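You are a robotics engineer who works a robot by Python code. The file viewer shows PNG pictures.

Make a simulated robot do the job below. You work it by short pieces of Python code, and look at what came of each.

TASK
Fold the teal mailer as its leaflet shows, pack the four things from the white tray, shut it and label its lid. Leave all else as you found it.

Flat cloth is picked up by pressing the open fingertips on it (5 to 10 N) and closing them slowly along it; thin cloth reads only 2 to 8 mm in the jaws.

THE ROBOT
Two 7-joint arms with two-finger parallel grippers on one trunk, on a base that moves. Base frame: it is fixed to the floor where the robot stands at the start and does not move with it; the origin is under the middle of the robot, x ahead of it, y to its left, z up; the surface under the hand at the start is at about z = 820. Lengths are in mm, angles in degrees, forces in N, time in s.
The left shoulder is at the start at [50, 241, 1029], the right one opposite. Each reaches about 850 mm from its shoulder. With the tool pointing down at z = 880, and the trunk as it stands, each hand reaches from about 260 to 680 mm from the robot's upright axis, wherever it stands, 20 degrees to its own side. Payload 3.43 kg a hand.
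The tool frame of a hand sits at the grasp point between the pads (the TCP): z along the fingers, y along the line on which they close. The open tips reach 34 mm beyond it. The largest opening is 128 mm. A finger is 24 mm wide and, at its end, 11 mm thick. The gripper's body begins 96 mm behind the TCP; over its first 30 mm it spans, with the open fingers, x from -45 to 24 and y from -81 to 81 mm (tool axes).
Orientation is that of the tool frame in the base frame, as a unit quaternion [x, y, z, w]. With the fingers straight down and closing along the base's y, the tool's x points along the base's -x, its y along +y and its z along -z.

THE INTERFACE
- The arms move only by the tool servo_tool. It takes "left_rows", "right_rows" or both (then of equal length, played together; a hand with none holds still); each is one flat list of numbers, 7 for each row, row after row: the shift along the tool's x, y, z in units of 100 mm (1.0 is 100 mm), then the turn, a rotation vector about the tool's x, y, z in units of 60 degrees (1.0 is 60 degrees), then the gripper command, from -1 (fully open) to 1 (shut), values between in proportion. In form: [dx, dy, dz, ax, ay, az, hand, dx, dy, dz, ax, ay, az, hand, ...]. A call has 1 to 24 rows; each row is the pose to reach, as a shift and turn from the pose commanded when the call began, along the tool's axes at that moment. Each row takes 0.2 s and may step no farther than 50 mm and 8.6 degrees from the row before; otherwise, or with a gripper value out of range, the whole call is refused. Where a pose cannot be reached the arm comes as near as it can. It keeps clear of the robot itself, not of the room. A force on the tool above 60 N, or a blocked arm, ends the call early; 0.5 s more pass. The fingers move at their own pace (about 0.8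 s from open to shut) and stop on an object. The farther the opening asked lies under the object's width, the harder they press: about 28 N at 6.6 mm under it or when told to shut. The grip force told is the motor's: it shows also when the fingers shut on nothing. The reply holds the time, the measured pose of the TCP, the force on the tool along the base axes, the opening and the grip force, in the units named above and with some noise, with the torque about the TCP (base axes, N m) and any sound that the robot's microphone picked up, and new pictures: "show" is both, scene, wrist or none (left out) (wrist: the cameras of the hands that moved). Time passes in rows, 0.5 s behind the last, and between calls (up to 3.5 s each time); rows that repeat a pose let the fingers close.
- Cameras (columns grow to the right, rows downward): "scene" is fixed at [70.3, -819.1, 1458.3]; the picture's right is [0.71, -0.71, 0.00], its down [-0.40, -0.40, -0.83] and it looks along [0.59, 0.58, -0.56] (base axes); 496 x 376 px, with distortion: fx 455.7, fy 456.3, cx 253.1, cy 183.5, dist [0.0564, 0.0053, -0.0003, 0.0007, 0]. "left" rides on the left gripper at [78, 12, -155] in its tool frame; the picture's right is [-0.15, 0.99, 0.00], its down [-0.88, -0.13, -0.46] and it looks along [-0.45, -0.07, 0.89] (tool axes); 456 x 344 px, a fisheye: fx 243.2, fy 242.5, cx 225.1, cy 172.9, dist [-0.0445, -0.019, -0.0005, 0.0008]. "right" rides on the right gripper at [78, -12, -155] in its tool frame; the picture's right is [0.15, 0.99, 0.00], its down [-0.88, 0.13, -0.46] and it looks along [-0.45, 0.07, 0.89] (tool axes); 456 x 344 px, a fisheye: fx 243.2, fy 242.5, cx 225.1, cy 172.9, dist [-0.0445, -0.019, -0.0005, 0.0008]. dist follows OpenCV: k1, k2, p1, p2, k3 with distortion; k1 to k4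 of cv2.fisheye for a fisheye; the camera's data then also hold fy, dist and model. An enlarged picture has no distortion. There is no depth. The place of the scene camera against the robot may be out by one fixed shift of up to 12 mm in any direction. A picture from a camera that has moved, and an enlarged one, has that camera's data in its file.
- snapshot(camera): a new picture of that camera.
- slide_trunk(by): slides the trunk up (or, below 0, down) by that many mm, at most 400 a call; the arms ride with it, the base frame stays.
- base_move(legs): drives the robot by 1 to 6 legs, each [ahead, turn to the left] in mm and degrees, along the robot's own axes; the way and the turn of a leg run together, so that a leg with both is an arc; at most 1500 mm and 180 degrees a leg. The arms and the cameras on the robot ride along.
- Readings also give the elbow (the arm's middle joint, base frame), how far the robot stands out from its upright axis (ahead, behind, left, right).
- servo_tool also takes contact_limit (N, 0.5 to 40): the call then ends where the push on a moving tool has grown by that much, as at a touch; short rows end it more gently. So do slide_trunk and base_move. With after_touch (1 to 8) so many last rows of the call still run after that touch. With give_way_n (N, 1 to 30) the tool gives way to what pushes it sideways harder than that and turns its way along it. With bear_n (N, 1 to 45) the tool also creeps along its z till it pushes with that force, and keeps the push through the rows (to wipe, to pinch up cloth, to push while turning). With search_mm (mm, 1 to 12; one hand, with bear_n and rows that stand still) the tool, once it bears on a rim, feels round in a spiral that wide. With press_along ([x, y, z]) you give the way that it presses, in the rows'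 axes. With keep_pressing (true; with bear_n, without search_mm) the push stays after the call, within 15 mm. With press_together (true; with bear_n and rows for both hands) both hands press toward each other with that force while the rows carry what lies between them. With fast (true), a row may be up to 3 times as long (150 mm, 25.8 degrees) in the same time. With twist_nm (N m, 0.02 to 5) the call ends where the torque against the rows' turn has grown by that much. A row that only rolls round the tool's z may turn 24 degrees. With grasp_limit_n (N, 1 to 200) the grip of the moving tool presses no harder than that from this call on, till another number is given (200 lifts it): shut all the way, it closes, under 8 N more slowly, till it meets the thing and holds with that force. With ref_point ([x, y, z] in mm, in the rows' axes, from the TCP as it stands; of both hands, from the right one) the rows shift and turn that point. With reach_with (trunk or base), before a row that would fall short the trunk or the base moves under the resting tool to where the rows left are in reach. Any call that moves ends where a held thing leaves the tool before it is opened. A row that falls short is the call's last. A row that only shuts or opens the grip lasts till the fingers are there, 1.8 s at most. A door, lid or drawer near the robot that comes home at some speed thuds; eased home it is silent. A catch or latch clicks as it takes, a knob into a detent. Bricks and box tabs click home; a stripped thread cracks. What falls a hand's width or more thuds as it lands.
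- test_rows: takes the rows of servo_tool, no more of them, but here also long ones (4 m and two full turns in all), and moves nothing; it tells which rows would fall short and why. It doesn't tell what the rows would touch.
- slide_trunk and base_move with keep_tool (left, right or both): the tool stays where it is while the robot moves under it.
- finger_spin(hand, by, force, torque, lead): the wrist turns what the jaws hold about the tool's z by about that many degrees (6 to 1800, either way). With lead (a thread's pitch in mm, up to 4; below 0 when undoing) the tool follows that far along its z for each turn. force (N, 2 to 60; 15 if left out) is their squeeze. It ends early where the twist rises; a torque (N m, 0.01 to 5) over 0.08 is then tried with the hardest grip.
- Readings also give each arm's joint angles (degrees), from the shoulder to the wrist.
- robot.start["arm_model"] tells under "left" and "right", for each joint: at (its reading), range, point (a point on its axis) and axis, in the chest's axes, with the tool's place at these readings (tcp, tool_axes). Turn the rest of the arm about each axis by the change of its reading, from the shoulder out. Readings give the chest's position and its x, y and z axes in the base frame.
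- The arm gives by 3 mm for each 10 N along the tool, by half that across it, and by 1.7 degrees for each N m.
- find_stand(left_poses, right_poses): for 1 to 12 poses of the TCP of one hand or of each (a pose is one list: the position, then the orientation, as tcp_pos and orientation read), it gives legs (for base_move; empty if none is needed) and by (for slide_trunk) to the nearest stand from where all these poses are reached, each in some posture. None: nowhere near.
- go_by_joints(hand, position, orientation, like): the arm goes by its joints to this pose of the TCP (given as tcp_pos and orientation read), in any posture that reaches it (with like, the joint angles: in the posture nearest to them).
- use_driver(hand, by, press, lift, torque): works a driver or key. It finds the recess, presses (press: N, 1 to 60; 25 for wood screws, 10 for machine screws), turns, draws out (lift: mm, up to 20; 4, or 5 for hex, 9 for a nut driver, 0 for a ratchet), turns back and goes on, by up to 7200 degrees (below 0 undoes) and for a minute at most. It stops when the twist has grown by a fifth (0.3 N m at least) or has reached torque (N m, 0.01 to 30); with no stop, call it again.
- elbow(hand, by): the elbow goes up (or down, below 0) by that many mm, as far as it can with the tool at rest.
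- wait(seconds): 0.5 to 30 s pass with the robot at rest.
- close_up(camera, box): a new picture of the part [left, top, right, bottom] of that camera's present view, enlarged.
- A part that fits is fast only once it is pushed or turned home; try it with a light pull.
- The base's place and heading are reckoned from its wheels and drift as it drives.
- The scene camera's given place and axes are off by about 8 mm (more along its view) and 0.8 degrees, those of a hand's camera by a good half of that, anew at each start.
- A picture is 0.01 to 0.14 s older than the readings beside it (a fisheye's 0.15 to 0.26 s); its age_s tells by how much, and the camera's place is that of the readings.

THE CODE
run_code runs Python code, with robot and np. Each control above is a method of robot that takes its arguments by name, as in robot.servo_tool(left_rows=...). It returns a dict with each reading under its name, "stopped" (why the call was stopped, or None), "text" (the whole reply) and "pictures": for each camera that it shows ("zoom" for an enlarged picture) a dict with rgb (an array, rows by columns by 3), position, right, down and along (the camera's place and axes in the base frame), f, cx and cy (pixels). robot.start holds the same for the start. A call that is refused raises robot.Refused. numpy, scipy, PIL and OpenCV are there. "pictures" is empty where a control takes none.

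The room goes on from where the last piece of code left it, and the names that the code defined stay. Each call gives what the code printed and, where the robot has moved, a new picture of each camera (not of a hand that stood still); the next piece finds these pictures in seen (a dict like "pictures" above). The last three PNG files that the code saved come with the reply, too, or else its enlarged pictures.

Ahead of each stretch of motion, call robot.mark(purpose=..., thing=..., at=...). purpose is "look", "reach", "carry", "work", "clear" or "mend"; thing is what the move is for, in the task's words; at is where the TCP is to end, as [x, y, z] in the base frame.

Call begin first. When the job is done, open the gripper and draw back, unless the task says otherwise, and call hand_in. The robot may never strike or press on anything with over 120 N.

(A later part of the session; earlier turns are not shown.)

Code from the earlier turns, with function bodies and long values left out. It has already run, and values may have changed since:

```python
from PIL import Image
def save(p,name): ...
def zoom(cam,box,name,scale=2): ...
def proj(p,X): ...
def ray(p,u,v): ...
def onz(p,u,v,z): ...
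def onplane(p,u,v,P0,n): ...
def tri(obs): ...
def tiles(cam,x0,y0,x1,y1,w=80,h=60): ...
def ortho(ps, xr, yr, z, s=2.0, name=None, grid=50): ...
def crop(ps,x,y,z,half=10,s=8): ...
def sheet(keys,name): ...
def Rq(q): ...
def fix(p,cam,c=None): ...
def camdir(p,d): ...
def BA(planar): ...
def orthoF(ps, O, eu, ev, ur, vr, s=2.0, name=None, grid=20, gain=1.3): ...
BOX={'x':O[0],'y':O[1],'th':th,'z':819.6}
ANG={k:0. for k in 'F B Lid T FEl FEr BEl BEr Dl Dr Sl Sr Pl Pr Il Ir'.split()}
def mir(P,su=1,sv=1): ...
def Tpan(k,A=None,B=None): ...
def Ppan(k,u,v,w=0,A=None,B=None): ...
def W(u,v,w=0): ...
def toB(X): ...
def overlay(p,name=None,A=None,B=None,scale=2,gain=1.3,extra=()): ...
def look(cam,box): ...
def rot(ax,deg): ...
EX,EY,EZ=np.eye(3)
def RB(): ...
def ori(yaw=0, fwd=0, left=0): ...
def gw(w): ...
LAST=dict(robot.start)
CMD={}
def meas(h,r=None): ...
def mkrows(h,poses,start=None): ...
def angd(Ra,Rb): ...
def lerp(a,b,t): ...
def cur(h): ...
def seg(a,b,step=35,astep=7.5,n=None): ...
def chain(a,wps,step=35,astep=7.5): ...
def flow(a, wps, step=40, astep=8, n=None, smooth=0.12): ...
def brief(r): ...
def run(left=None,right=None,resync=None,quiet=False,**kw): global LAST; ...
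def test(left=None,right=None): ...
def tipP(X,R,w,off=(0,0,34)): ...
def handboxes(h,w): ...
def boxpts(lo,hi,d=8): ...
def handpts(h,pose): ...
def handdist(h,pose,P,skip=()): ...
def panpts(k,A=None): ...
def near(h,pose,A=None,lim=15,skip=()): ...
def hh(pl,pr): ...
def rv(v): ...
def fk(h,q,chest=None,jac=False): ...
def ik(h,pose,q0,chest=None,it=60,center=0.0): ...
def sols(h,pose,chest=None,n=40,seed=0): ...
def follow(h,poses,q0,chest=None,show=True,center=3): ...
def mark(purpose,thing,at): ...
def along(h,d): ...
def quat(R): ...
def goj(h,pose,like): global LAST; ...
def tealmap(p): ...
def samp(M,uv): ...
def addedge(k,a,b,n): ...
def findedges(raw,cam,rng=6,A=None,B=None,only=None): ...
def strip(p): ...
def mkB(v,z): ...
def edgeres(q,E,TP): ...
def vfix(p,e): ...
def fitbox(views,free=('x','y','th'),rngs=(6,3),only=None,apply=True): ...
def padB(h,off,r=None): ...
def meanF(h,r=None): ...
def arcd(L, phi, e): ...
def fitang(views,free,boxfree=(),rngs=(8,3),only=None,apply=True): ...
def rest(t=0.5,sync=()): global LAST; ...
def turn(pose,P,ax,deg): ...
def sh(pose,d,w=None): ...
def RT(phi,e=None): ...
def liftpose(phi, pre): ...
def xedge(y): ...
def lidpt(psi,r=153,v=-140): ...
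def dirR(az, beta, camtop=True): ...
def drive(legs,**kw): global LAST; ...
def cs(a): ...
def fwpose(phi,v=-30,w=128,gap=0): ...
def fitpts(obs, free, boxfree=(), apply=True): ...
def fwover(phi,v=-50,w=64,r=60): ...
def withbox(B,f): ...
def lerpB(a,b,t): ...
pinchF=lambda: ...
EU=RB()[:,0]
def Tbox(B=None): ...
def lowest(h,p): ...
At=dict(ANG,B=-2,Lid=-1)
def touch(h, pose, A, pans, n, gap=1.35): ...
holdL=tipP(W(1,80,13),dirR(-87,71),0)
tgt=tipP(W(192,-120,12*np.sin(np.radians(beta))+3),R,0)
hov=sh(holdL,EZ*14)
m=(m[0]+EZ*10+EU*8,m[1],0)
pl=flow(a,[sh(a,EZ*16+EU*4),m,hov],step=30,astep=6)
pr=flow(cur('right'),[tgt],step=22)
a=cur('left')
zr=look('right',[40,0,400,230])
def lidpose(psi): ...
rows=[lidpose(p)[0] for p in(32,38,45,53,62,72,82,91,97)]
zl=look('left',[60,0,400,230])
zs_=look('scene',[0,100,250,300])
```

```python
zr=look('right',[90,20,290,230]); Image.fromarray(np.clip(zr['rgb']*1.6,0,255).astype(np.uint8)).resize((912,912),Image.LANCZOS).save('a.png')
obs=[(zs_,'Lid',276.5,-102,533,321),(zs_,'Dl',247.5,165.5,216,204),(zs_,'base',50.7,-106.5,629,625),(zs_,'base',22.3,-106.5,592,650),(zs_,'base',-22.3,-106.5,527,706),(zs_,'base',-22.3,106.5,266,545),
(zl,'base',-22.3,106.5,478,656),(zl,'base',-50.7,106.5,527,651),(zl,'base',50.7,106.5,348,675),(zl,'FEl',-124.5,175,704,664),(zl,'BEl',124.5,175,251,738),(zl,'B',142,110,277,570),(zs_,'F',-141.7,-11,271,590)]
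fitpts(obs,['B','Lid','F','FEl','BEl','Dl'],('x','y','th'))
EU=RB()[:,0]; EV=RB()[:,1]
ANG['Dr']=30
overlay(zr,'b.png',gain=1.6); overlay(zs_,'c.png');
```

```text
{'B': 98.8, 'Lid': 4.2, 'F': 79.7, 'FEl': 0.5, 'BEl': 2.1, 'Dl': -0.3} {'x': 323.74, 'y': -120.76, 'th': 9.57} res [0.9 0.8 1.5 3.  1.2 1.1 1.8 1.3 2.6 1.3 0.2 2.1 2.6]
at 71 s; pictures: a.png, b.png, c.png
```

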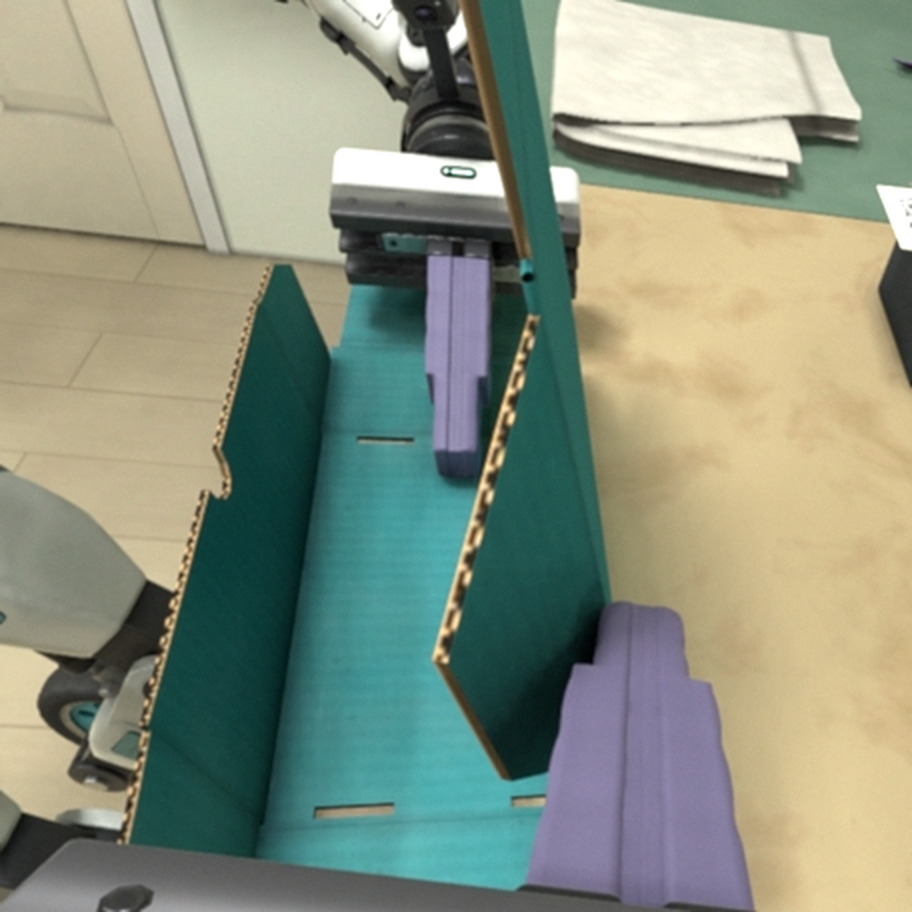

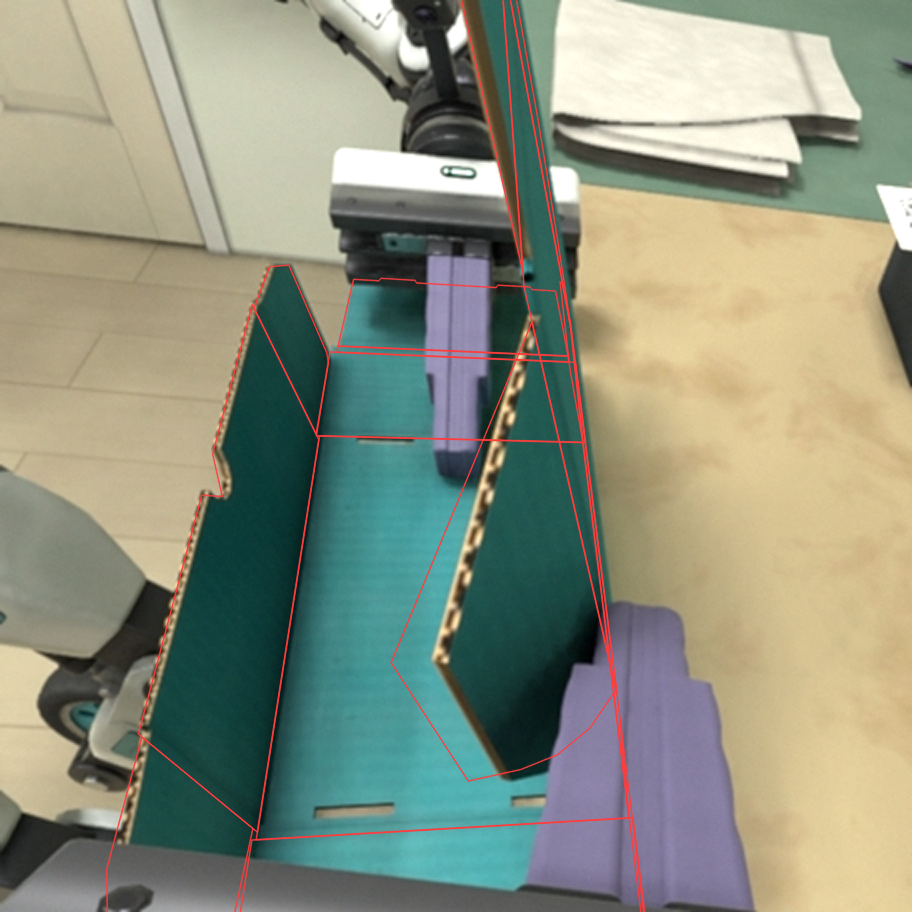

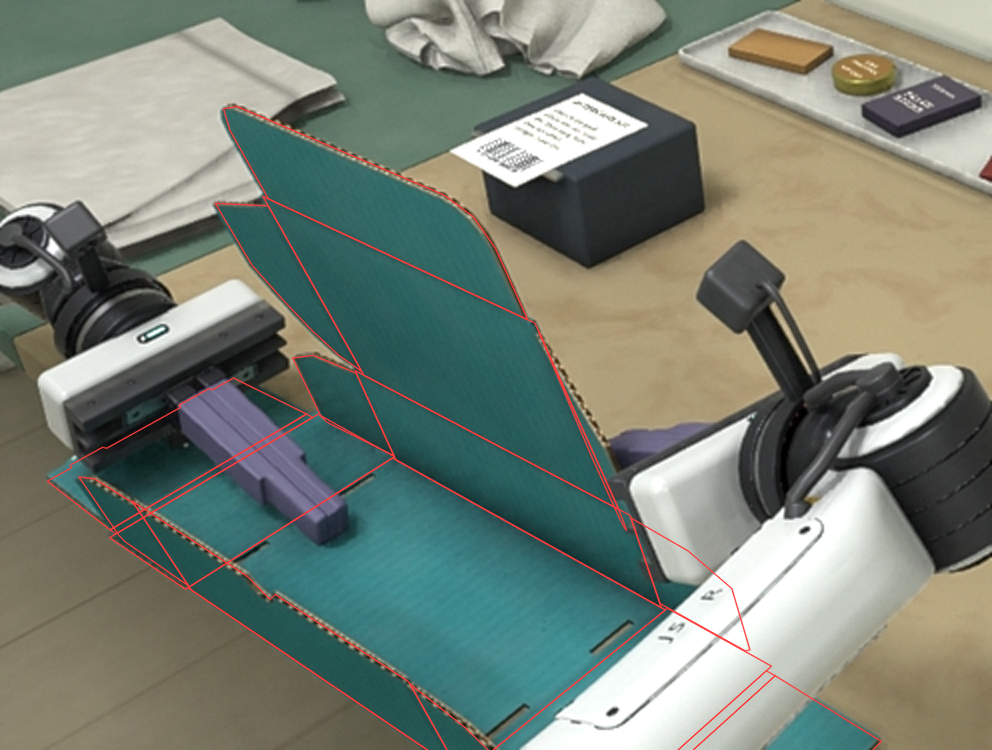

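```python
ANG['Dr']=22; CMD['right']=meas('right'); HL=(*meas('left'),0)
print(padB('left',(0,0,34)),padB('right',(0,0,34)))
for psi in(125,130,135,140): print(psi,near('left',HL,dict(ANG,B=psi,Lid=5,BEl=-4),14))
def lidpose2(psi):
    az=np.interp(psi,[100,112,135],[82,88,90]); beta=np.interp(psi,[100,120,135],[58,50,46])
    r=np.interp(psi,[104,122],[108,94]); v=np.interp(psi,[104,122],[-110,-90])
    A=dict(ANG,B=psi,Lid=4,Dr=15); c,s=cs(psi); n=RB()@np.array([s,0,-c])
    return touch('right',tipP(W(69+r*c,v,r*s),dirR(az,beta),0),A,('B','Lid','Dr','BEr'),n),A
LP=[]
for psi in(102,107,113,119,125,130,134):
    p,A=lidpose2(psi); LP.append(p); print(psi,toB(p[0]+p[1][:,2]*34).round(),near('right',p,A,12))
test(right=LP);
```

```text
[ 4.29943661 76.35636107 12.90846956] [  59.85949848 -110.37854041  110.58712661]
125 {'base': (1.8, 'fing'), 'BEl': (10.8, 'fing'), 'Sl': (10.4, 'fing'), 'Il': (5.3, 'body')}
130 {'base': (1.8, 'fing'), 'B': (12.7, 'fing'), 'BEl': (6.6, 'fing'), 'Sl': (10.4, 'fing'), 'Il': (5.3, 'body')}
135 {'base': (1.8, 'fing'), 'B': (7.7, 'fing'), 'BEl': (1.0, 'fing'), 'Sl': (10.4, 'fing'), 'Il': (5.3, 'body')}
140 {'base': (1.8, 'fing'), 'B': (2.8, 'fing'), 'Lid': (13.4, 'fing'), 'BEl': (-3.2, 'fing'), 'Dl': (12.9, 'fing'), 'Sl': (10.4, 'fing'), 'Il': (5.3, 'body')}
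102 [  56. -110.  108.] {'Lid': (4.6, 'fing'), 'Dr': (1.5, 'fing')}
107 [  48. -107.  104.] {'Lid': (3.7, 'fing'), 'Dr': (1.5, 'fing')}
113 [  40. -100.   97.] {'Lid': (1.9, 'fing'), 'Dr': (1.5, 'fing')}
119 [ 34. -93.  91.] {'Lid': (1.5, 'fing'), 'Dr': (1.5, 'fing')}
125 [ 27. -90.  85.] {'Lid': (1.5, 'fing'), 'Dr': (3.3, 'fing')}
130 [ 18. -90.  80.] {'Lid': (1.5, 'fing'), 'Dr': (2.3, 'fing')}
134 [ 12. -90.  76.] {'Lid': (1.4, 'fing'), 'Dr': (1.7, 'fing')}
every row is in reach
at 71 s; pictures: scene
```

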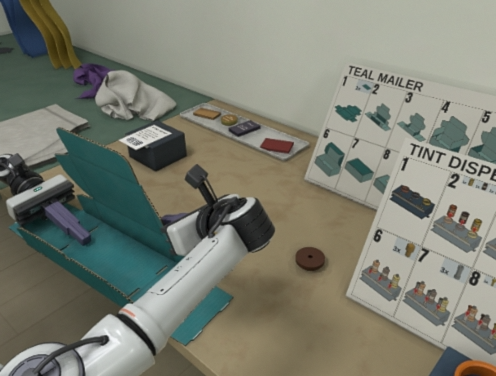

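```python
mark('work','teal mailer back wall (break the crease)',LP[-1][0])
r=run(right=LP); rest(1.0); print(meanF('right'),meanF('left'))
ANG.update(B=133,Lid=4,Dr=10)
zl=look('left',[60,0,400,230]); overlay(zl,'a.png'); zs_=look('scene',[0,130,250,320]); overlay(zs_,'b.png');
```

```text
right err [ 0.9  2.6 -0.6] 0.26
l tcp [310.6 -12.4 843.1] tipB [ 4.  76.4 12.9] F [-0.2, 0.1, 28.4] M [-0.81, -0.14, -0.01] w 0.0 21.3 J [58, 45, -70, 104, -56, 33, -60]
r tcp [ 355.6 -229.1  919.4] tipB [ 13.4 -87.6  75.2] F [3.7, 1.5, 1.1] M [0.02, -0.1, -0.06] w 0.1 8.6 J [93, 52, -85, 71, -45, 89, -78]
right joints allow a turn about the tool's z of: [270.0, -100.0]|chest position: [-159.8, -0.2, 1026.3] | stopped: None
[3.15406216 0.48248513 0.31      ] [ 0.11977001 -0.13173892 29.61      ]
at 74 s; pictures: scene, right, a.png, b.png
```

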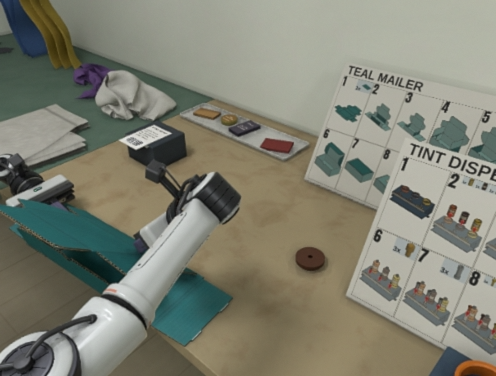

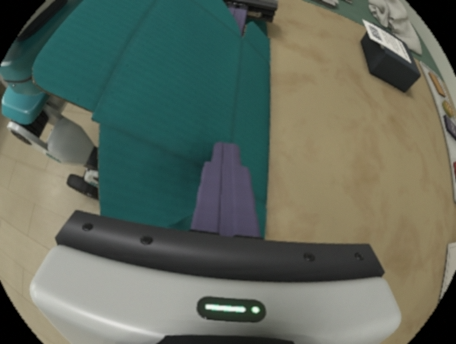

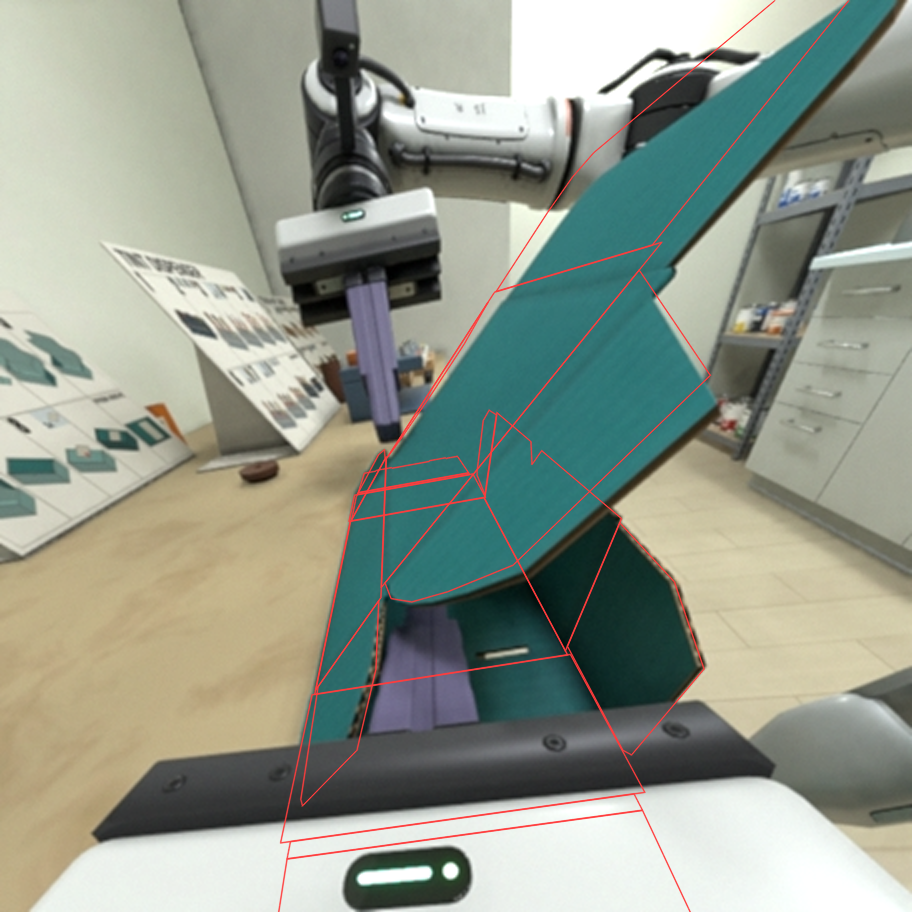

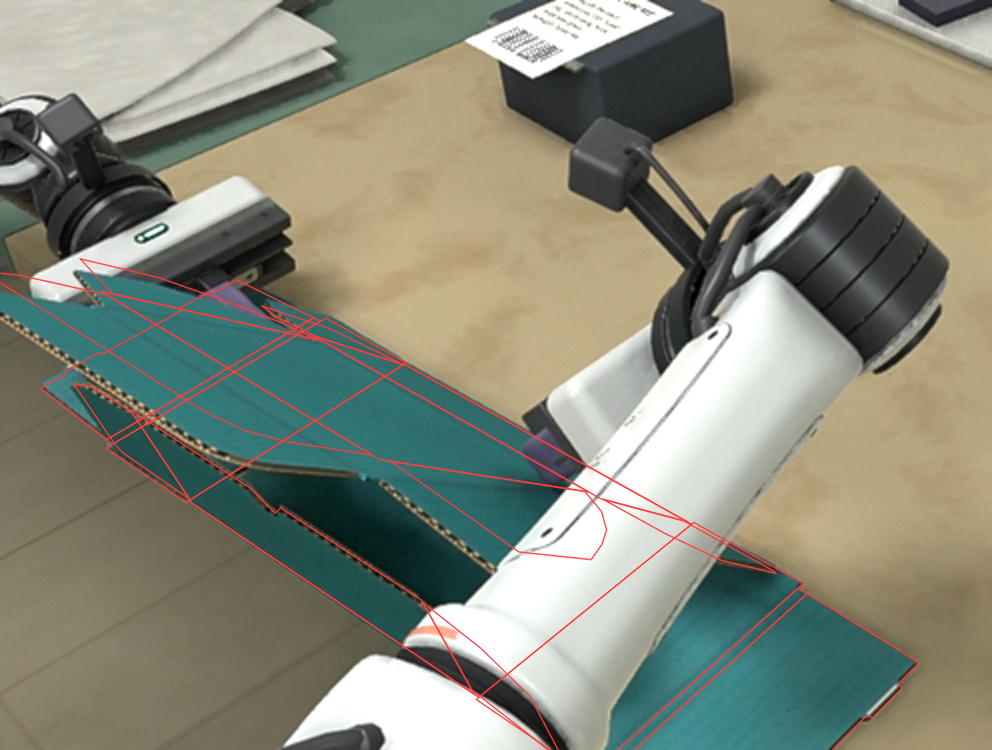

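```python
c,s=cs(139); nB=RB()@np.array([s,0,-c])
a=cur('right'); b=sh(a,-nB*8)
mark('work','teal mailer back wall (break the crease)',b[0])
r=run(right=seg(a,b,n=2),quiet=True)
for i in range(4):
    r=rest(2.0); F=RB()@meanF('right'); print(meanF('right'),round(F@nB,2))
ANG.update(B=138,Lid=7)
zl=look('left',[60,0,400,230]); overlay(zl,'a.png');
```

```text
right err [1.4 3.7 2. ] 0.51
[3.77120513 0.83481247 1.59      ] 3.67
[2.59309496 0.28294616 2.47      ] 3.57
[2.44141125 0.04484523 2.71      ] 3.65
[ 2.24839888 -0.3181234   2.82      ] 3.6
at 83 s; pictures: scene, right, a.png
```

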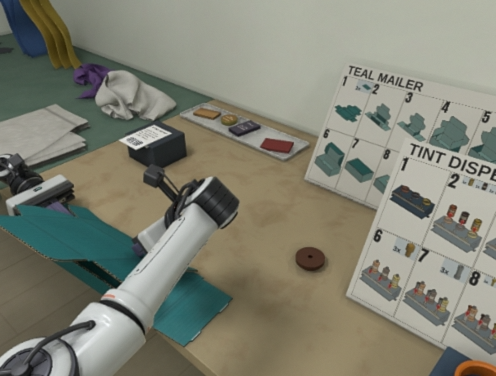

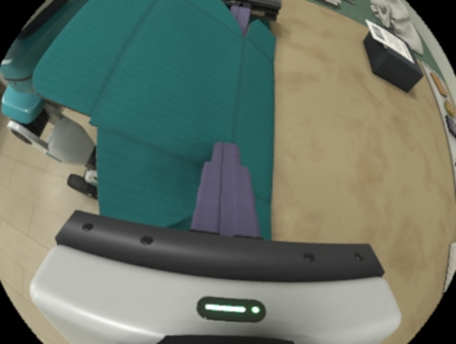

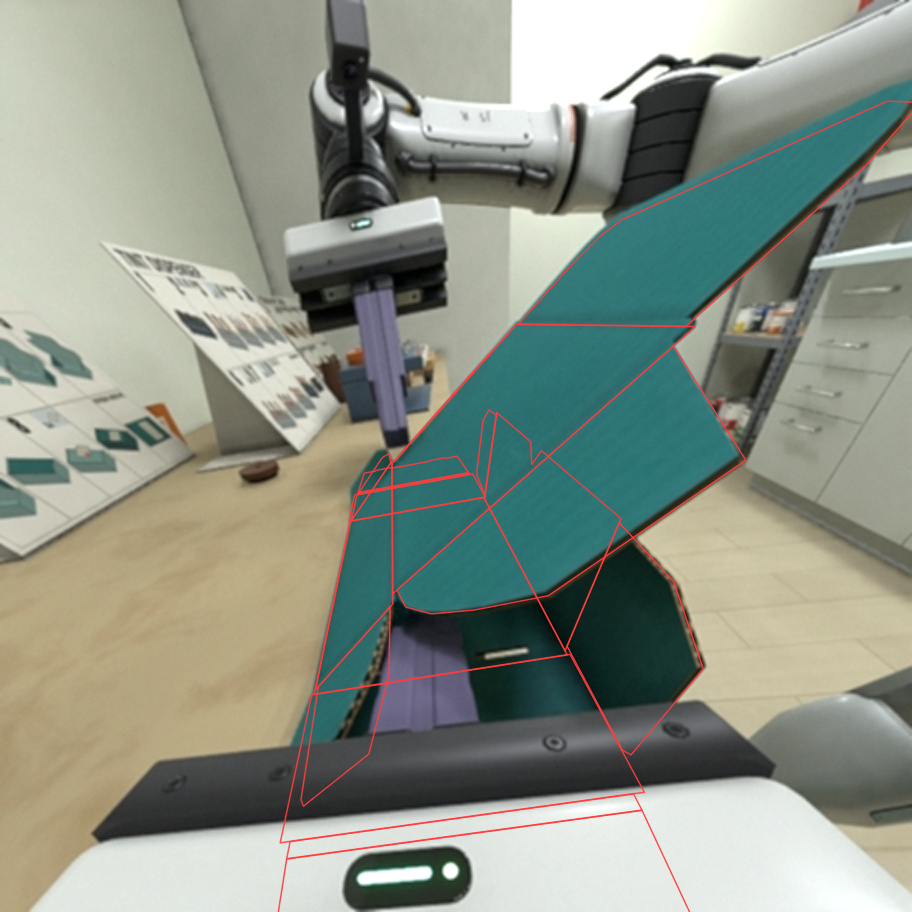

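```python
def wallpt(psi,r,v,off): c,s=cs(psi); return W(69+r*c+off*s,v,r*s-off*c)
Re=dirR(88,58)
rows=[tipP(wallpt(p,94,v,14),lerp(cur('right'),(0*EZ,Re,0),t)[1],0) for p,v,t in((130,-92,.1),(118,-95,.3),(105,-98,.5),(92,-104,.7),(80,-112,.85))]
endp=tipP(wallpt(70,22,-153,20),Re,0)
rows+=[tipP(wallpt(70,88,-122,20),Re,0),tipP(wallpt(68,68,-138,21),Re,0),tipP(wallpt(68,42,-150,21),Re,0),endp]
print(lowest('right',endp),[near('right',p,dict(ANG,B=72,Lid=0,Dr=0),8) for p in rows[-4:]])
mark('reach','teal mailer back right ear',endp[0])
CMD['right']=meas('right')
r=run(right=rows); rest(1.0)
ANG.update(B=74,Lid=0,Dr=3,BEl=-3,BEr=-3)
zl=look('left',[60,0,400,230]); overlay(zl,'a.png'); zs_=look('scene',[0,100,250,320]); overlay(zs_,'b.png'); zr=look('right',[60,0,330,230]); overlay(zr,'c.png');
```

```text
4.8562576368995 [{'Dr': (-2.7, 'fing')}, {}, {'BEr': (0.8, 'fing')}, {'BEr': (0.1, 'fing')}]
right err [-6.6 43.8 75.4] 2.07
l tcp [310.5 -12.5 843.1] tipB [ 3.9 76.3 12.9] F [1.2, 0.0, 29.2] M [-0.88, -0.12, 0.02] w 0.0 21.6 J [58, 45, -70, 104, -56, 33, -60]
r tcp [ 440.4 -240.6  928. ] tipB [  95.8 -109.4   88.3] F [0.1, 0.2, -0.3] M [0.02, 0.03, -0.03] w 0.1 8.7 J [92, 23, -83, 9, -42, 110, -100]
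right hand out of reach, approached as far as the arm can: row 6 (row 6: the arm is stretched; short by 29.0 mm and 2.0 degrees)|right joints allow a turn about the tool's z of: [270.0, -70.0]|chest position: [-160.0, -0.3, 1026.6] | stopped: None
at 86 s; pictures: scene, right, a.png, b.png, c.png
```

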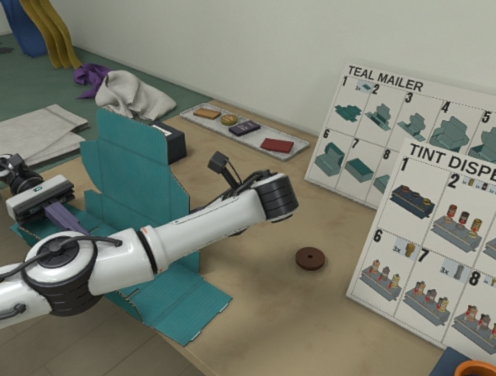

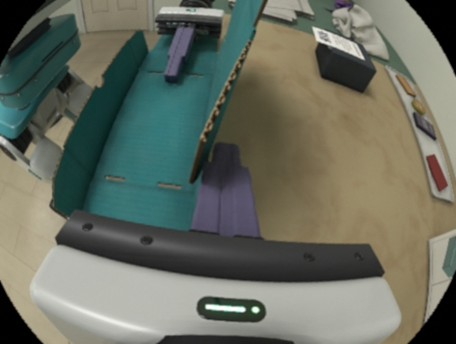

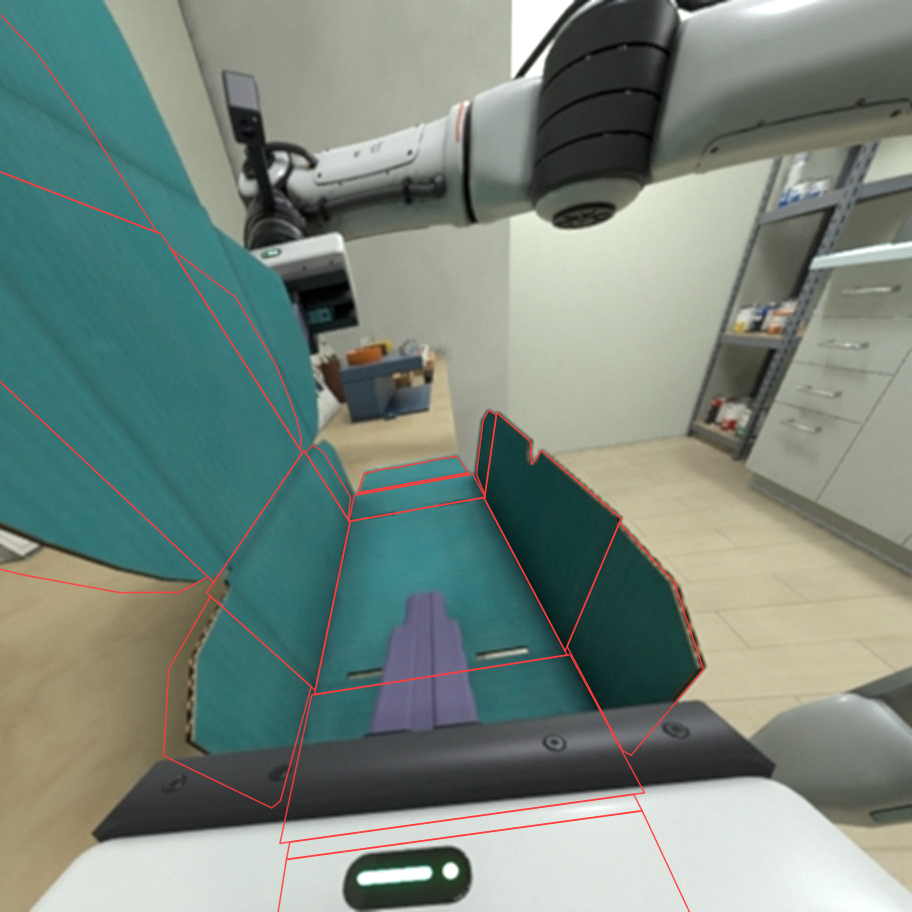

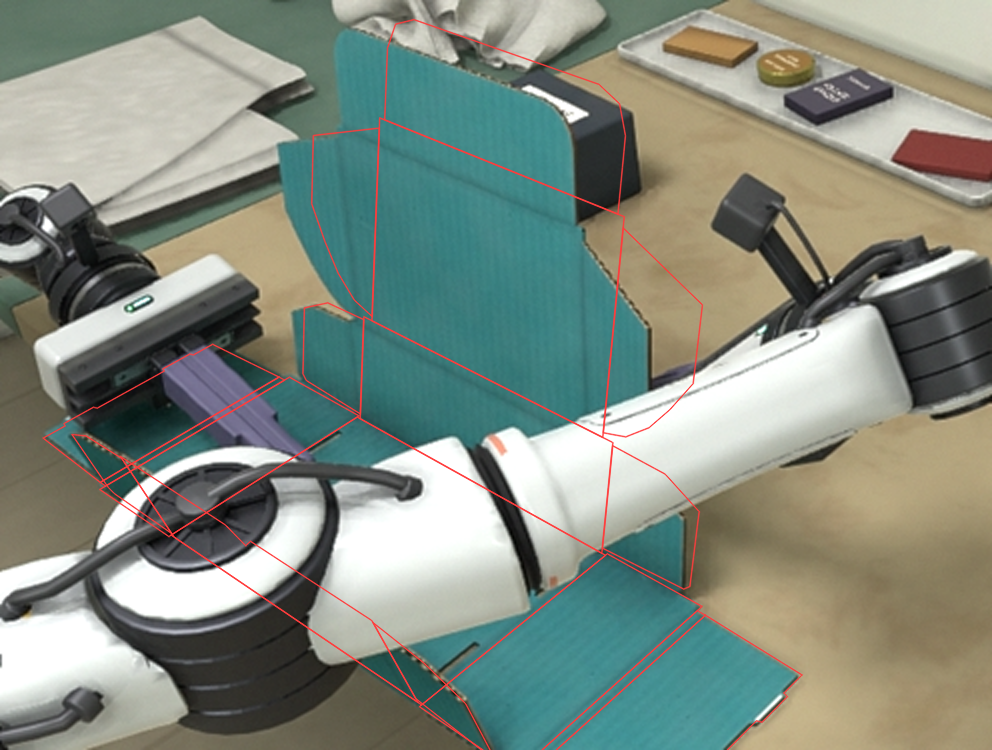

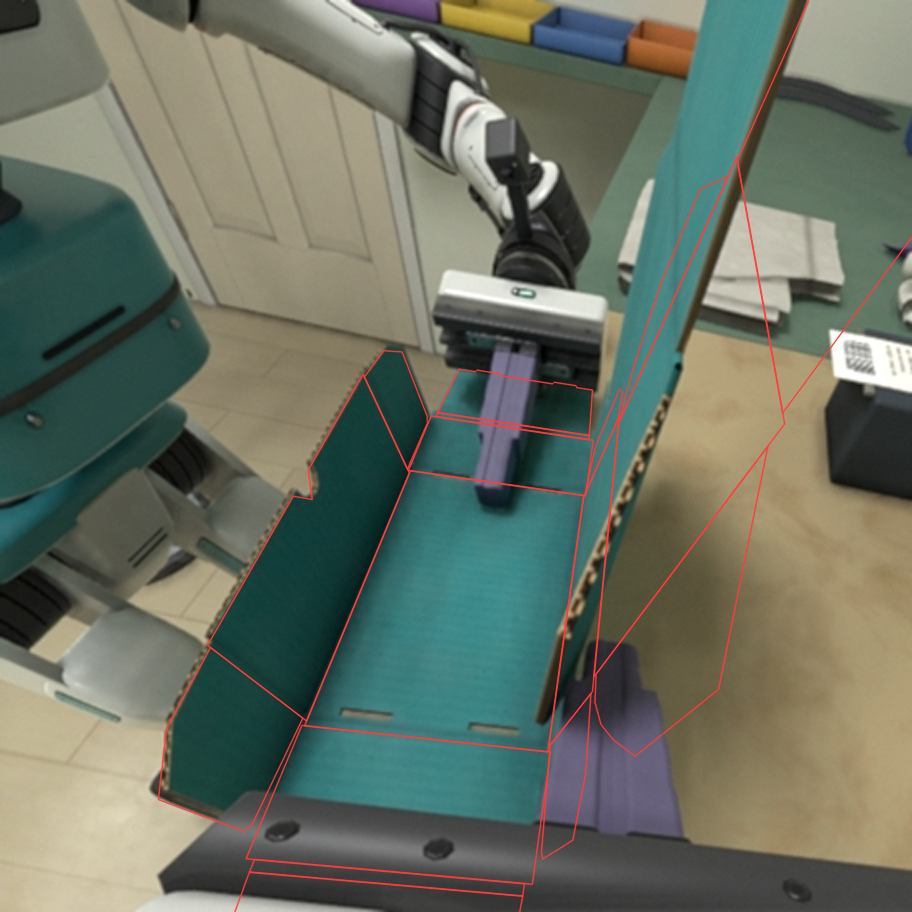

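```python
CMD['right']=meas('right'); CHEST=np.array(LAST['chest position']); print(meanF('right'))
obs=[(zs_,'Lid',276.5,-102,583,227),(zs_,'Dl',247.5,165.5,279,143),(zs_,'Dr',247.5,-165.5,648,326),(zs_,'BEr',124.5,-175,685,515),(zs_,'Ir',63.3,-264,800,675),
(zl,'base',-22.3,106.5,478,656),(zl,'base',-50.7,106.5,527,651),(zl,'base',50.7,106.5,348,675),(zl,'FEl',-124.5,175,704,664),(zl,'BEl',124.5,175,190,742),(zl,'B',142,110,226,583),
(zr,'base',-22.3,-106.5,391,717),(zr,'base',-50.7,-106.5,341,711),(zr,'base',22.3,-106.5,470,726),(zr,'base',50.7,-106.5,517,731),(zr,'Lid',276.5,-102,680,364),(zr,'Dr',247.5,-165.5,565,634),(zr,'F',-141.7,-11,296,492),(zr,'FEr',-124.5,-175,163,794)]
fitpts(obs,['B','Lid','F','FEl','FEr','BEl','BEr','Dl','Dr'],('x','y','th')); EU=RB()[:,0]; EV=RB()[:,1]
print(near('right',cur('right'),None,20))
for az in(60,68,75):
    p=tipP(W(92,-150,14),dirR(az,58),0); print(az); follow('right',[p],[85,45,-75,50,-42,80,-80])
```

```text
[-0.23356067 -0.06204366 -0.21      ]
{'B': 82.6, 'Lid': -1.1, 'F': 81.1, 'FEl': 0.0, 'FEr': -2.5, 'BEl': 0.1, 'BEr': -2.8, 'Dl': -1.3, 'Dr': 14.3} {'x': 323.02, 'y': -119.14, 'th': 9.5} res [0.8 0.8 0.4 0.5 1.1 3.2 2.3 4.  2.8 2.7 1.2 2.6 2.8 2.4 2.5 2.5 1.6 0.7
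 0.4]
{'B': (11.9, 'fing'), 'Lid': (4.0, 'fing'), 'BEr': (11.1, 'fing'), 'Dr': (2.4, 'fing')}
60
[ 428 -279  853] [ 75  59 -75  70 -43  64 -74] err 0.0/0.0 elbow [  60. -499.  986.]
68
[ 432 -280  853] [ 77  53 -75  58 -42  76 -82] err 0.0/0.0 elbow [  88. -477.  985.]
75
[ 436 -281  853] [ 79  46 -76  44 -41  86 -89] err 0.0/0.0 elbow [ 118. -449.  988.]
at 86 s; pictures: none, as the robot has not moved
```

```python
def earpose(h,ear,eps,wall,az,beta,b=46,z=14):
    su=1 if ear[0]=='B' else -1; sv=1 if ear[2]=='l' else -1
    A=dict(ANG); A[ear]=eps; A[ear[0]]=wall; T=Tpan(ear,A); n=-T[:3,2]
    X=Ppan(ear,su*(69+z),sv*(110+b),0,A); X[2]=BOX['z']+z
    return touch(h,tipP(X,dirR(az,beta),0),A,(ear,),n),A
def tipB(p): return toB(p[0]+p[1][:,2]*34).round()
plan=[(-3,82,72),(8,88,74),(25,90,78),(45,91,83),(65,90,87),(85,86,90),(105,82,91),(125,79,92),(143,77,93),(158,76,94)]
EP=[]
for eps,wall,az in plan:
    p,A=earpose('right','BEr',eps,wall,az,56,z=15); EP.append(p); print(eps,tipB(p),round(lowest('right',p),1),near('right',p,A,9),hh(HL,p))
pre=sh(EP[0],EU*7); a=cur('right')
m=tipP(W(102,-140,62),lerp(a,pre,0.6)[1],0)
app=flow(a,[m,pre],step=28); print([near('right',p,None,6) for p in app])
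test(right=app+EP);
```

```text
-3 [ 105. -154.   11.] 1.9 {'BEr': (1.4, 'fing')} (230.1, 'fing')
8 [  85. -159.   14.] 5.5 {'BEr': (1.5, 'fing'), 'Sr': (4.9, 'fing')} (228.3, 'fing')
25 [  61. -157.   15.] 6.3 {'BEr': (1.4, 'fing'), 'Sr': (5.1, 'fing')} (222.3, 'fing')
45 [  45. -151.   15.] 6.4 {'BEr': (1.5, 'fing'), 'Sr': (5.2, 'fing')} (215.2, 'fing')
65 [  32. -139.   15.] 6.3 {'BEr': (1.5, 'fing'), 'Sr': (5.1, 'fing')} (202.9, 'fing')
85 [  25. -122.   15.] 6.2 {'BEr': (1.5, 'fing'), 'Sr': (5.2, 'fing')} (185.7, 'fing')
105 [  25. -107.   15.] 6.6 {'base': (5.4, 'fing'), 'BEr': (1.5, 'fing'), 'Sr': (5.4, 'fing')} (171.6, 'fing')
125 [ 28. -93.  16.] 7.5 {'base': (6.6, 'fing'), 'BEr': (1.4, 'fing')} (158.0, 'fing')
143 [ 36. -81.  17.] 8.5 {'base': (7.3, 'fing'), 'BEr': (1.5, 'fing')} (146.0, 'fing')
158 [ 45. -72.  18.] 9.0 {'base': (7.8, 'fing'), 'BEr': (1.5, 'fing')} (138.2, 'fing')
[{}, {}, {'BEr': (1.5, 'fing')}, {'BEr': (5.3, 'fing')}, {}]
every row is in reach
at 86 s; pictures: scene
```

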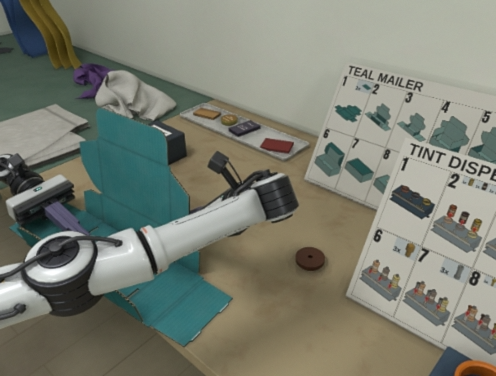

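```python
EP[0]=sh(EP[0],EZ*3.5); pre=sh(EP[0],EU*6)
a=cur('right'); m=tipP(W(110,-136,66),lerp(a,pre,0.7)[1],0)
app=flow(a,[m,pre],step=28); print([near('right',p,None,5) for p in app])
r=test(right=app+EP)
if r.get('every row is in reach') is not None or 'every row' in r['text']:
    mark('reach','teal mailer back right ear',pre[0]); run(right=app,quiet=True)
    mark('work','teal mailer back right ear',EP[-1][0])
    r=run(right=EP); rest(0.6); print(meanF('right'))
    ANG.update(B=76,BEr=155)
    zl=look('left',[150,60,300,180]); overlay(zl,'a.png'); zr=look('right',[120,40,330,230]); overlay(zr,'b.png');
```

```text
[{}, {}, {}, {}, {}]
every row is in reach
right err [ 3.3  0.7 -0.1] 0.18
l tcp [310.4 -12.3 843.1] tipB [ 4.1 74.8 12.9] F [0.3, 0.8, 30.0] M [-0.81, -0.1, 0.04] w 0.0 21.6 J [58, 45, -70, 104, -56, 33, -60]
r tcp [ 389.  -209.4  857.4] tipB [ 48.1 -71.8  17.7] F [-0.8, -0.4, 0.0] M [-0.02, 0.02, -0.01] w 0.1 8.5 J [82, 41, -81, 50, -41, 93, -93]
right joints allow a turn about the tool's z of: [280.0, -80.0]|chest position: [-161.1, -0.6, 1024.3] | stopped: None
[-1.29198075  0.27710239  0.3       ]
at 91 s; pictures: scene, right, a.png, b.png
```

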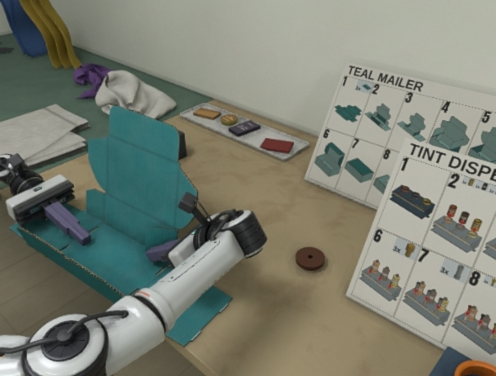

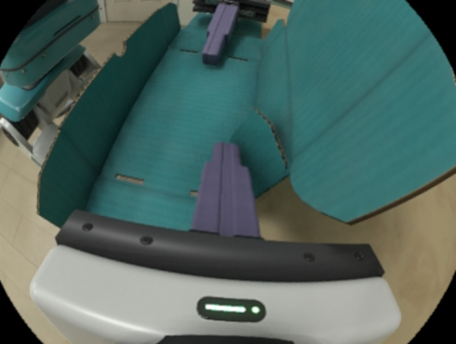

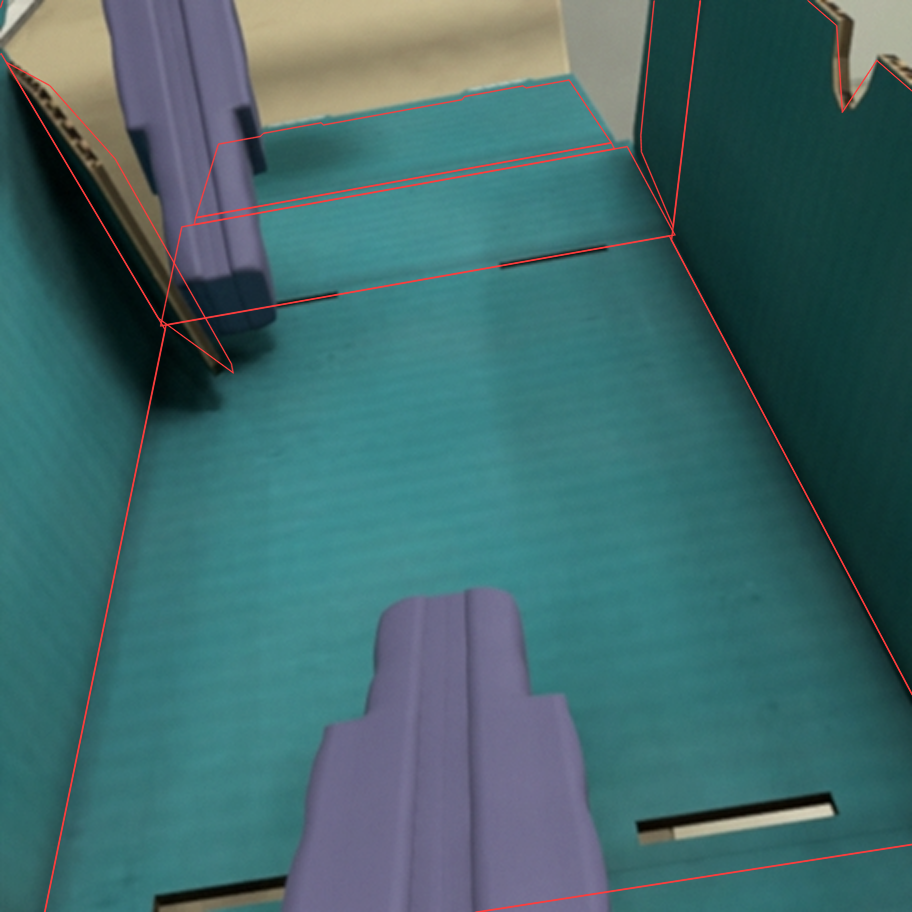

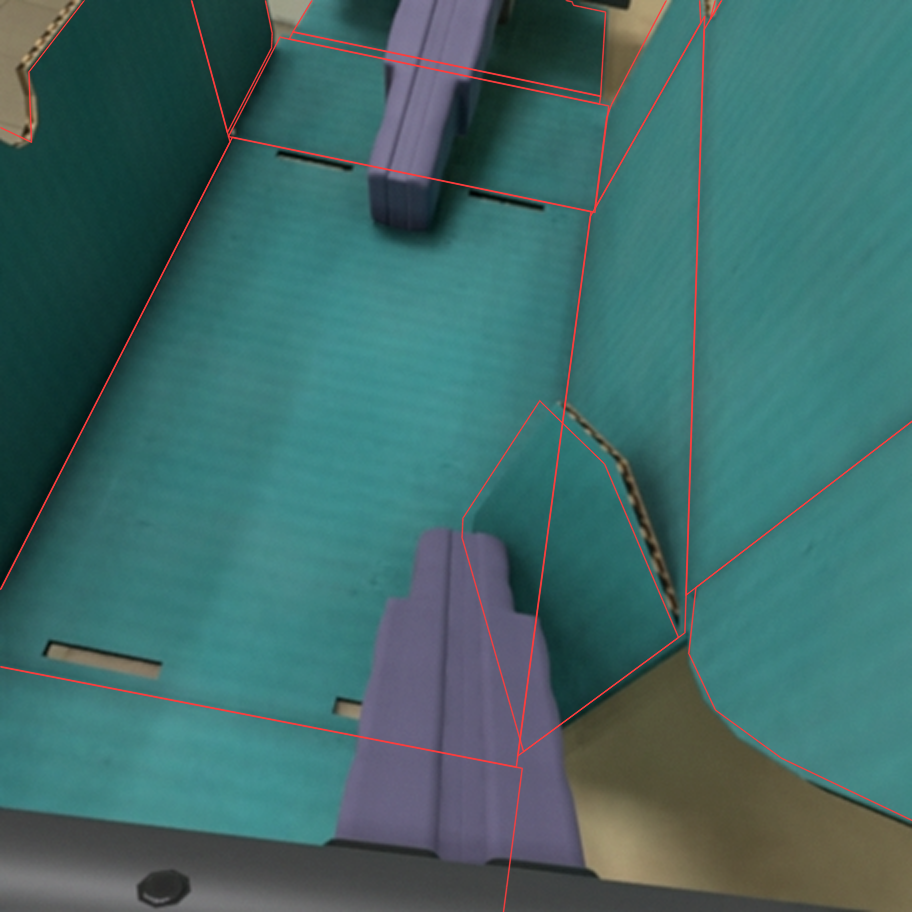

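```python
CMD['right']=meas('right'); ANG.update(B=82,BEr=95)
plan=[(-2.5,81,90),(10,87,90),(27,90,90),(46,91,90),(66,90,90),(86,86,89),(106,82,88),(126,79,87),(144,77,86),(159,76,85)]
EP=[]
for eps,wall,az in plan:
    p,A=earpose('right','FEr',eps,wall,az,56,z=15); EP.append(p); print(eps,tipB(p),round(lowest('right',p),1),near('right',p,A,6))
EP[0]=sh(EP[0],EZ*2)
R90=dirR(90,56); a=cur('right')
app=flow(a,[tipP(W(24,-104,19),R90,0),tipP(W(0,-165,22),R90,0),tipP(W(-50,-200,24),R90,0),tipP(W(-98,-198,20),R90,0),sh(EP[0],-EU*6)],step=32)
print([near('right',p,dict(ANG,BEr=150 if i==0 else 95),5) for i,p in enumerate(app)])
r=test(right=app+EP)
if 'every row' in r['text']:
    mark('reach','teal mailer front right ear',app[-1][0]); run(right=app,quiet=True)
    mark('work','teal mailer front right ear',EP[-1][0])
    r=run(right=EP); rest(0.6); print(meanF('right'))
    ANG.update(F=76,FEr=157)
    zl=look('left',[150,60,300,180]); overlay(zl,'a.png'); zr=look('right',[120,40,350,230]); overlay(zr,'b.png');
```

```text
-2.5 [ -95. -155.   12.] 2.8 {'FEr': (1.5, 'fing')}
10 [ -75. -158.   14.] 5.6 {'FEr': (1.5, 'fing'), 'Sr': (4.5, 'fing')}
27 [ -61. -157.   15.] 6.3 {'FEr': (1.5, 'fing'), 'Sr': (5.1, 'fing')}
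46 [ -45. -152.   15.] 6.4 {'FEr': (1.5, 'fing'), 'Sr': (5.5, 'fing')}
66 [ -31. -138.   15.] 6.3 {'FEr': (1.5, 'fing'), 'Sr': (5.4, 'fing')}
86 [ -25. -122.   15.] 6.2 {'FEr': (1.4, 'fing'), 'Sr': (5.3, 'fing')}
106 [ -25. -107.   15.] 6.6 {'base': (5.5, 'fing'), 'FEr': (1.4, 'fing'), 'Sr': (5.5, 'fing')}
126 [-29. -92.  16.] 7.5 {'FEr': (1.4, 'fing')}
144 [-36. -80.  17.] 8.6 {'FEr': (1.5, 'fing')}
159 [-45. -72.  18.] 9.1 {'FEr': (1.4, 'fing')}
[{'BEr': (3.7, 'fing')}, {'BEr': (-3.7, 'fing')}, {}, {}, {}, {}, {}, {}, {}, {}, {}]
every row is in reach
right err [-0.1 -1.1 -0.7] 0.29
l tcp [310.5 -12.4 843.1] tipB [ 4.2 74.7 13. ] F [-0.9, 0.1, 30.1] M [-0.86, -0.13, -0.01] w 0.0 21.6 J [58, 44, -70, 103, -56, 33, -61]
r tcp [ 292.4 -226.4  856.9] tipB [-45.4 -72.6  17.2] F [0.9, -0.7, 0.9] M [-0.02, -0.04, -0.04] w 0.1 8.3 J [76, 68, -79, 91, -40, 74, -81]
right joints allow a turn about the tool's z of: [270.0, -90.0]|chest position: [-161.4, 0.1, 1028.9] | stopped: None
[ 0.92519238 -0.53001797  0.29      ]
at 96 s; pictures: scene, right, a.png, b.png
```

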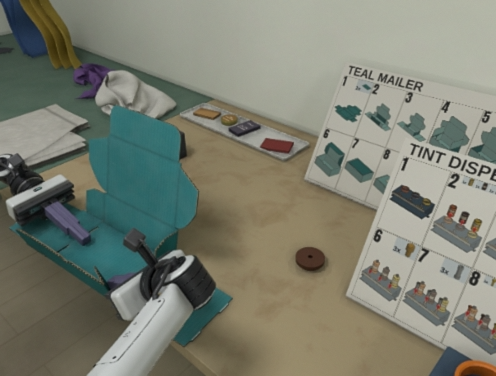

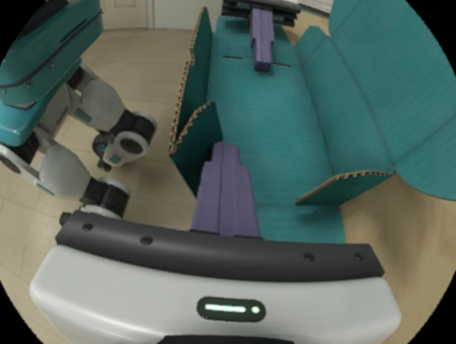

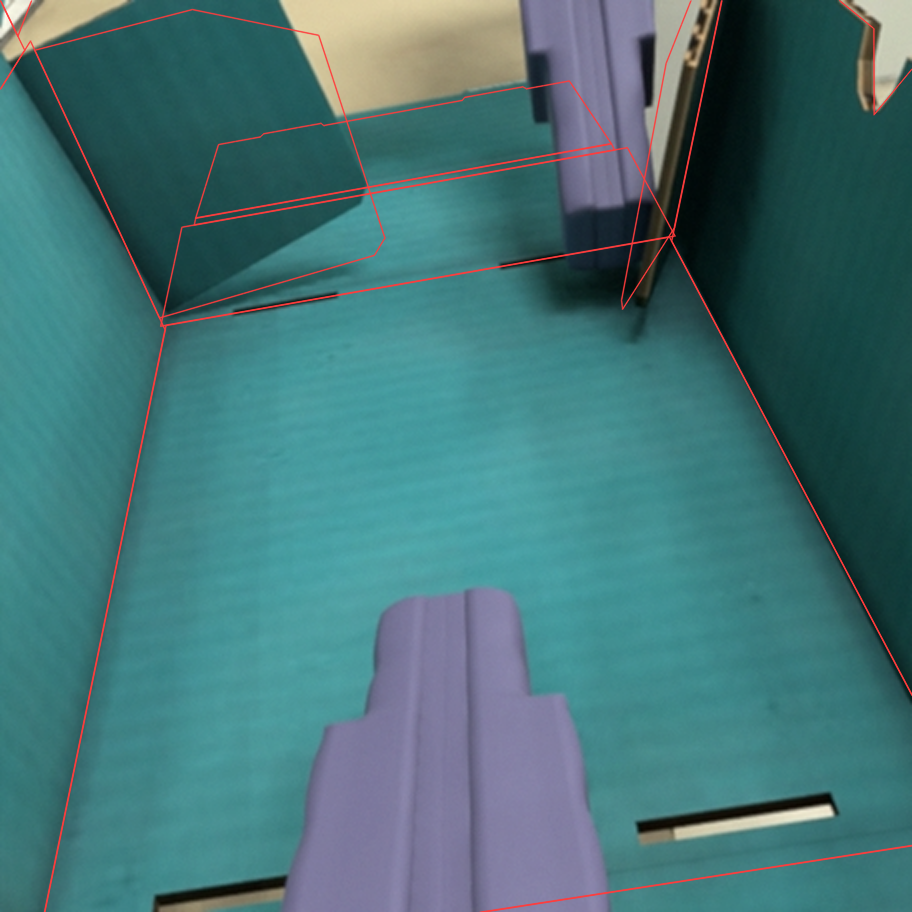

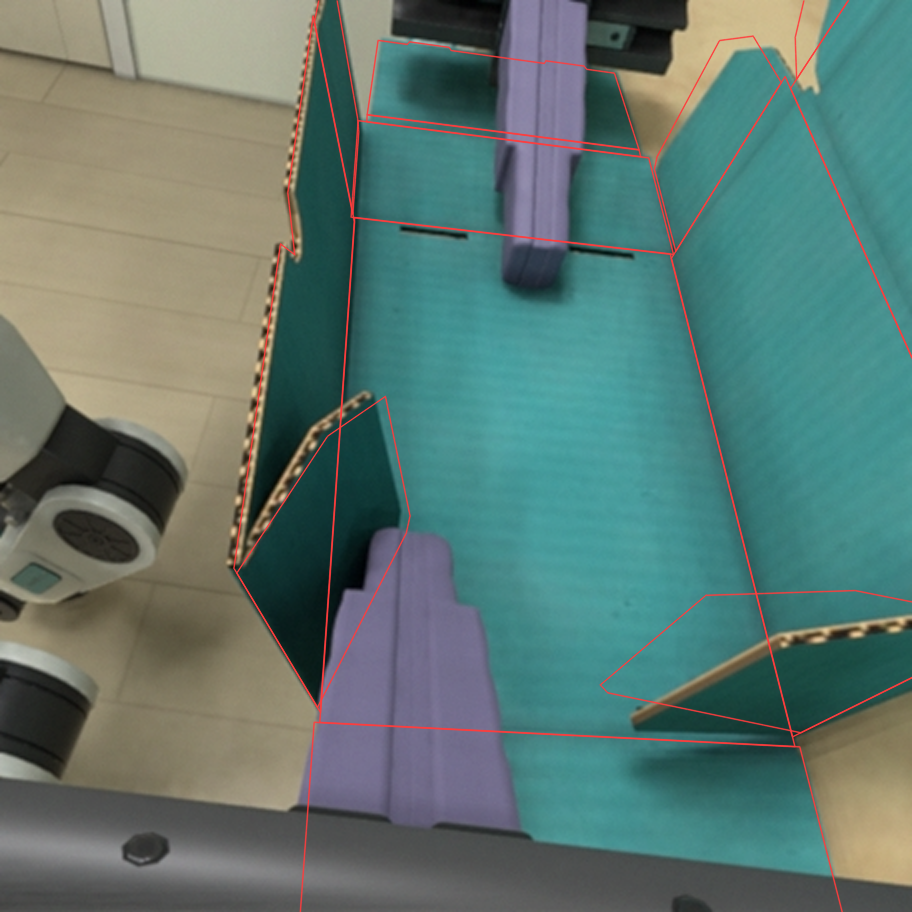

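```python
zr2=look('right',[200,60,440,230]); ANG.update(B=72,BEr=88); 
obs=[(zr,'BEr',124.5,-175,777,637),(zr,'BEr',76,-175,634,717),(zl,'BEr',76,-175,364,190),(zr,'B',142,110,806,88),(zr,'FEr',-124.5,-175,368,396),(zr,'FEr',-137.5,-149,313,431),(zr,'F',-141.7,-110,233,566),(zl,'FEr',-124.5,-175,690,65),
(zr,'base',22.3,106.5,571,247),(zr,'base',50.7,106.5,633,255),(zr,'base',-22.3,106.5,467,236),(zr,'base',-50.7,106.5,401,229),(zl,'base',-22.3,-106.5,501,265),(zl,'base',22.3,-106.5,338,294),(zl,'base',50.7,-106.5,234,312),(zl,'base',-22.3,106.5,640,832),(zl,'base',-50.7,106.5,833,803)]
fitpts(obs,['B','F','FEr','BEr'],('x','y','th')); EU=RB()[:,0]; EV=RB()[:,1]
overlay(zr2,'a.png');
```

```text
{'B': 74.1, 'F': 76.2, 'FEr': 161.4, 'BEr': 84.3} {'x': 323.23, 'y': -120.11, 'th': 9.28} res [0.2 1.8 1.1 1.3 0.5 1.  0.9 0.3 2.4 2.1 1.9 1.8 2.4 2.4 2.5 2.4 2.3]
at 96 s; pictures: a.png
```

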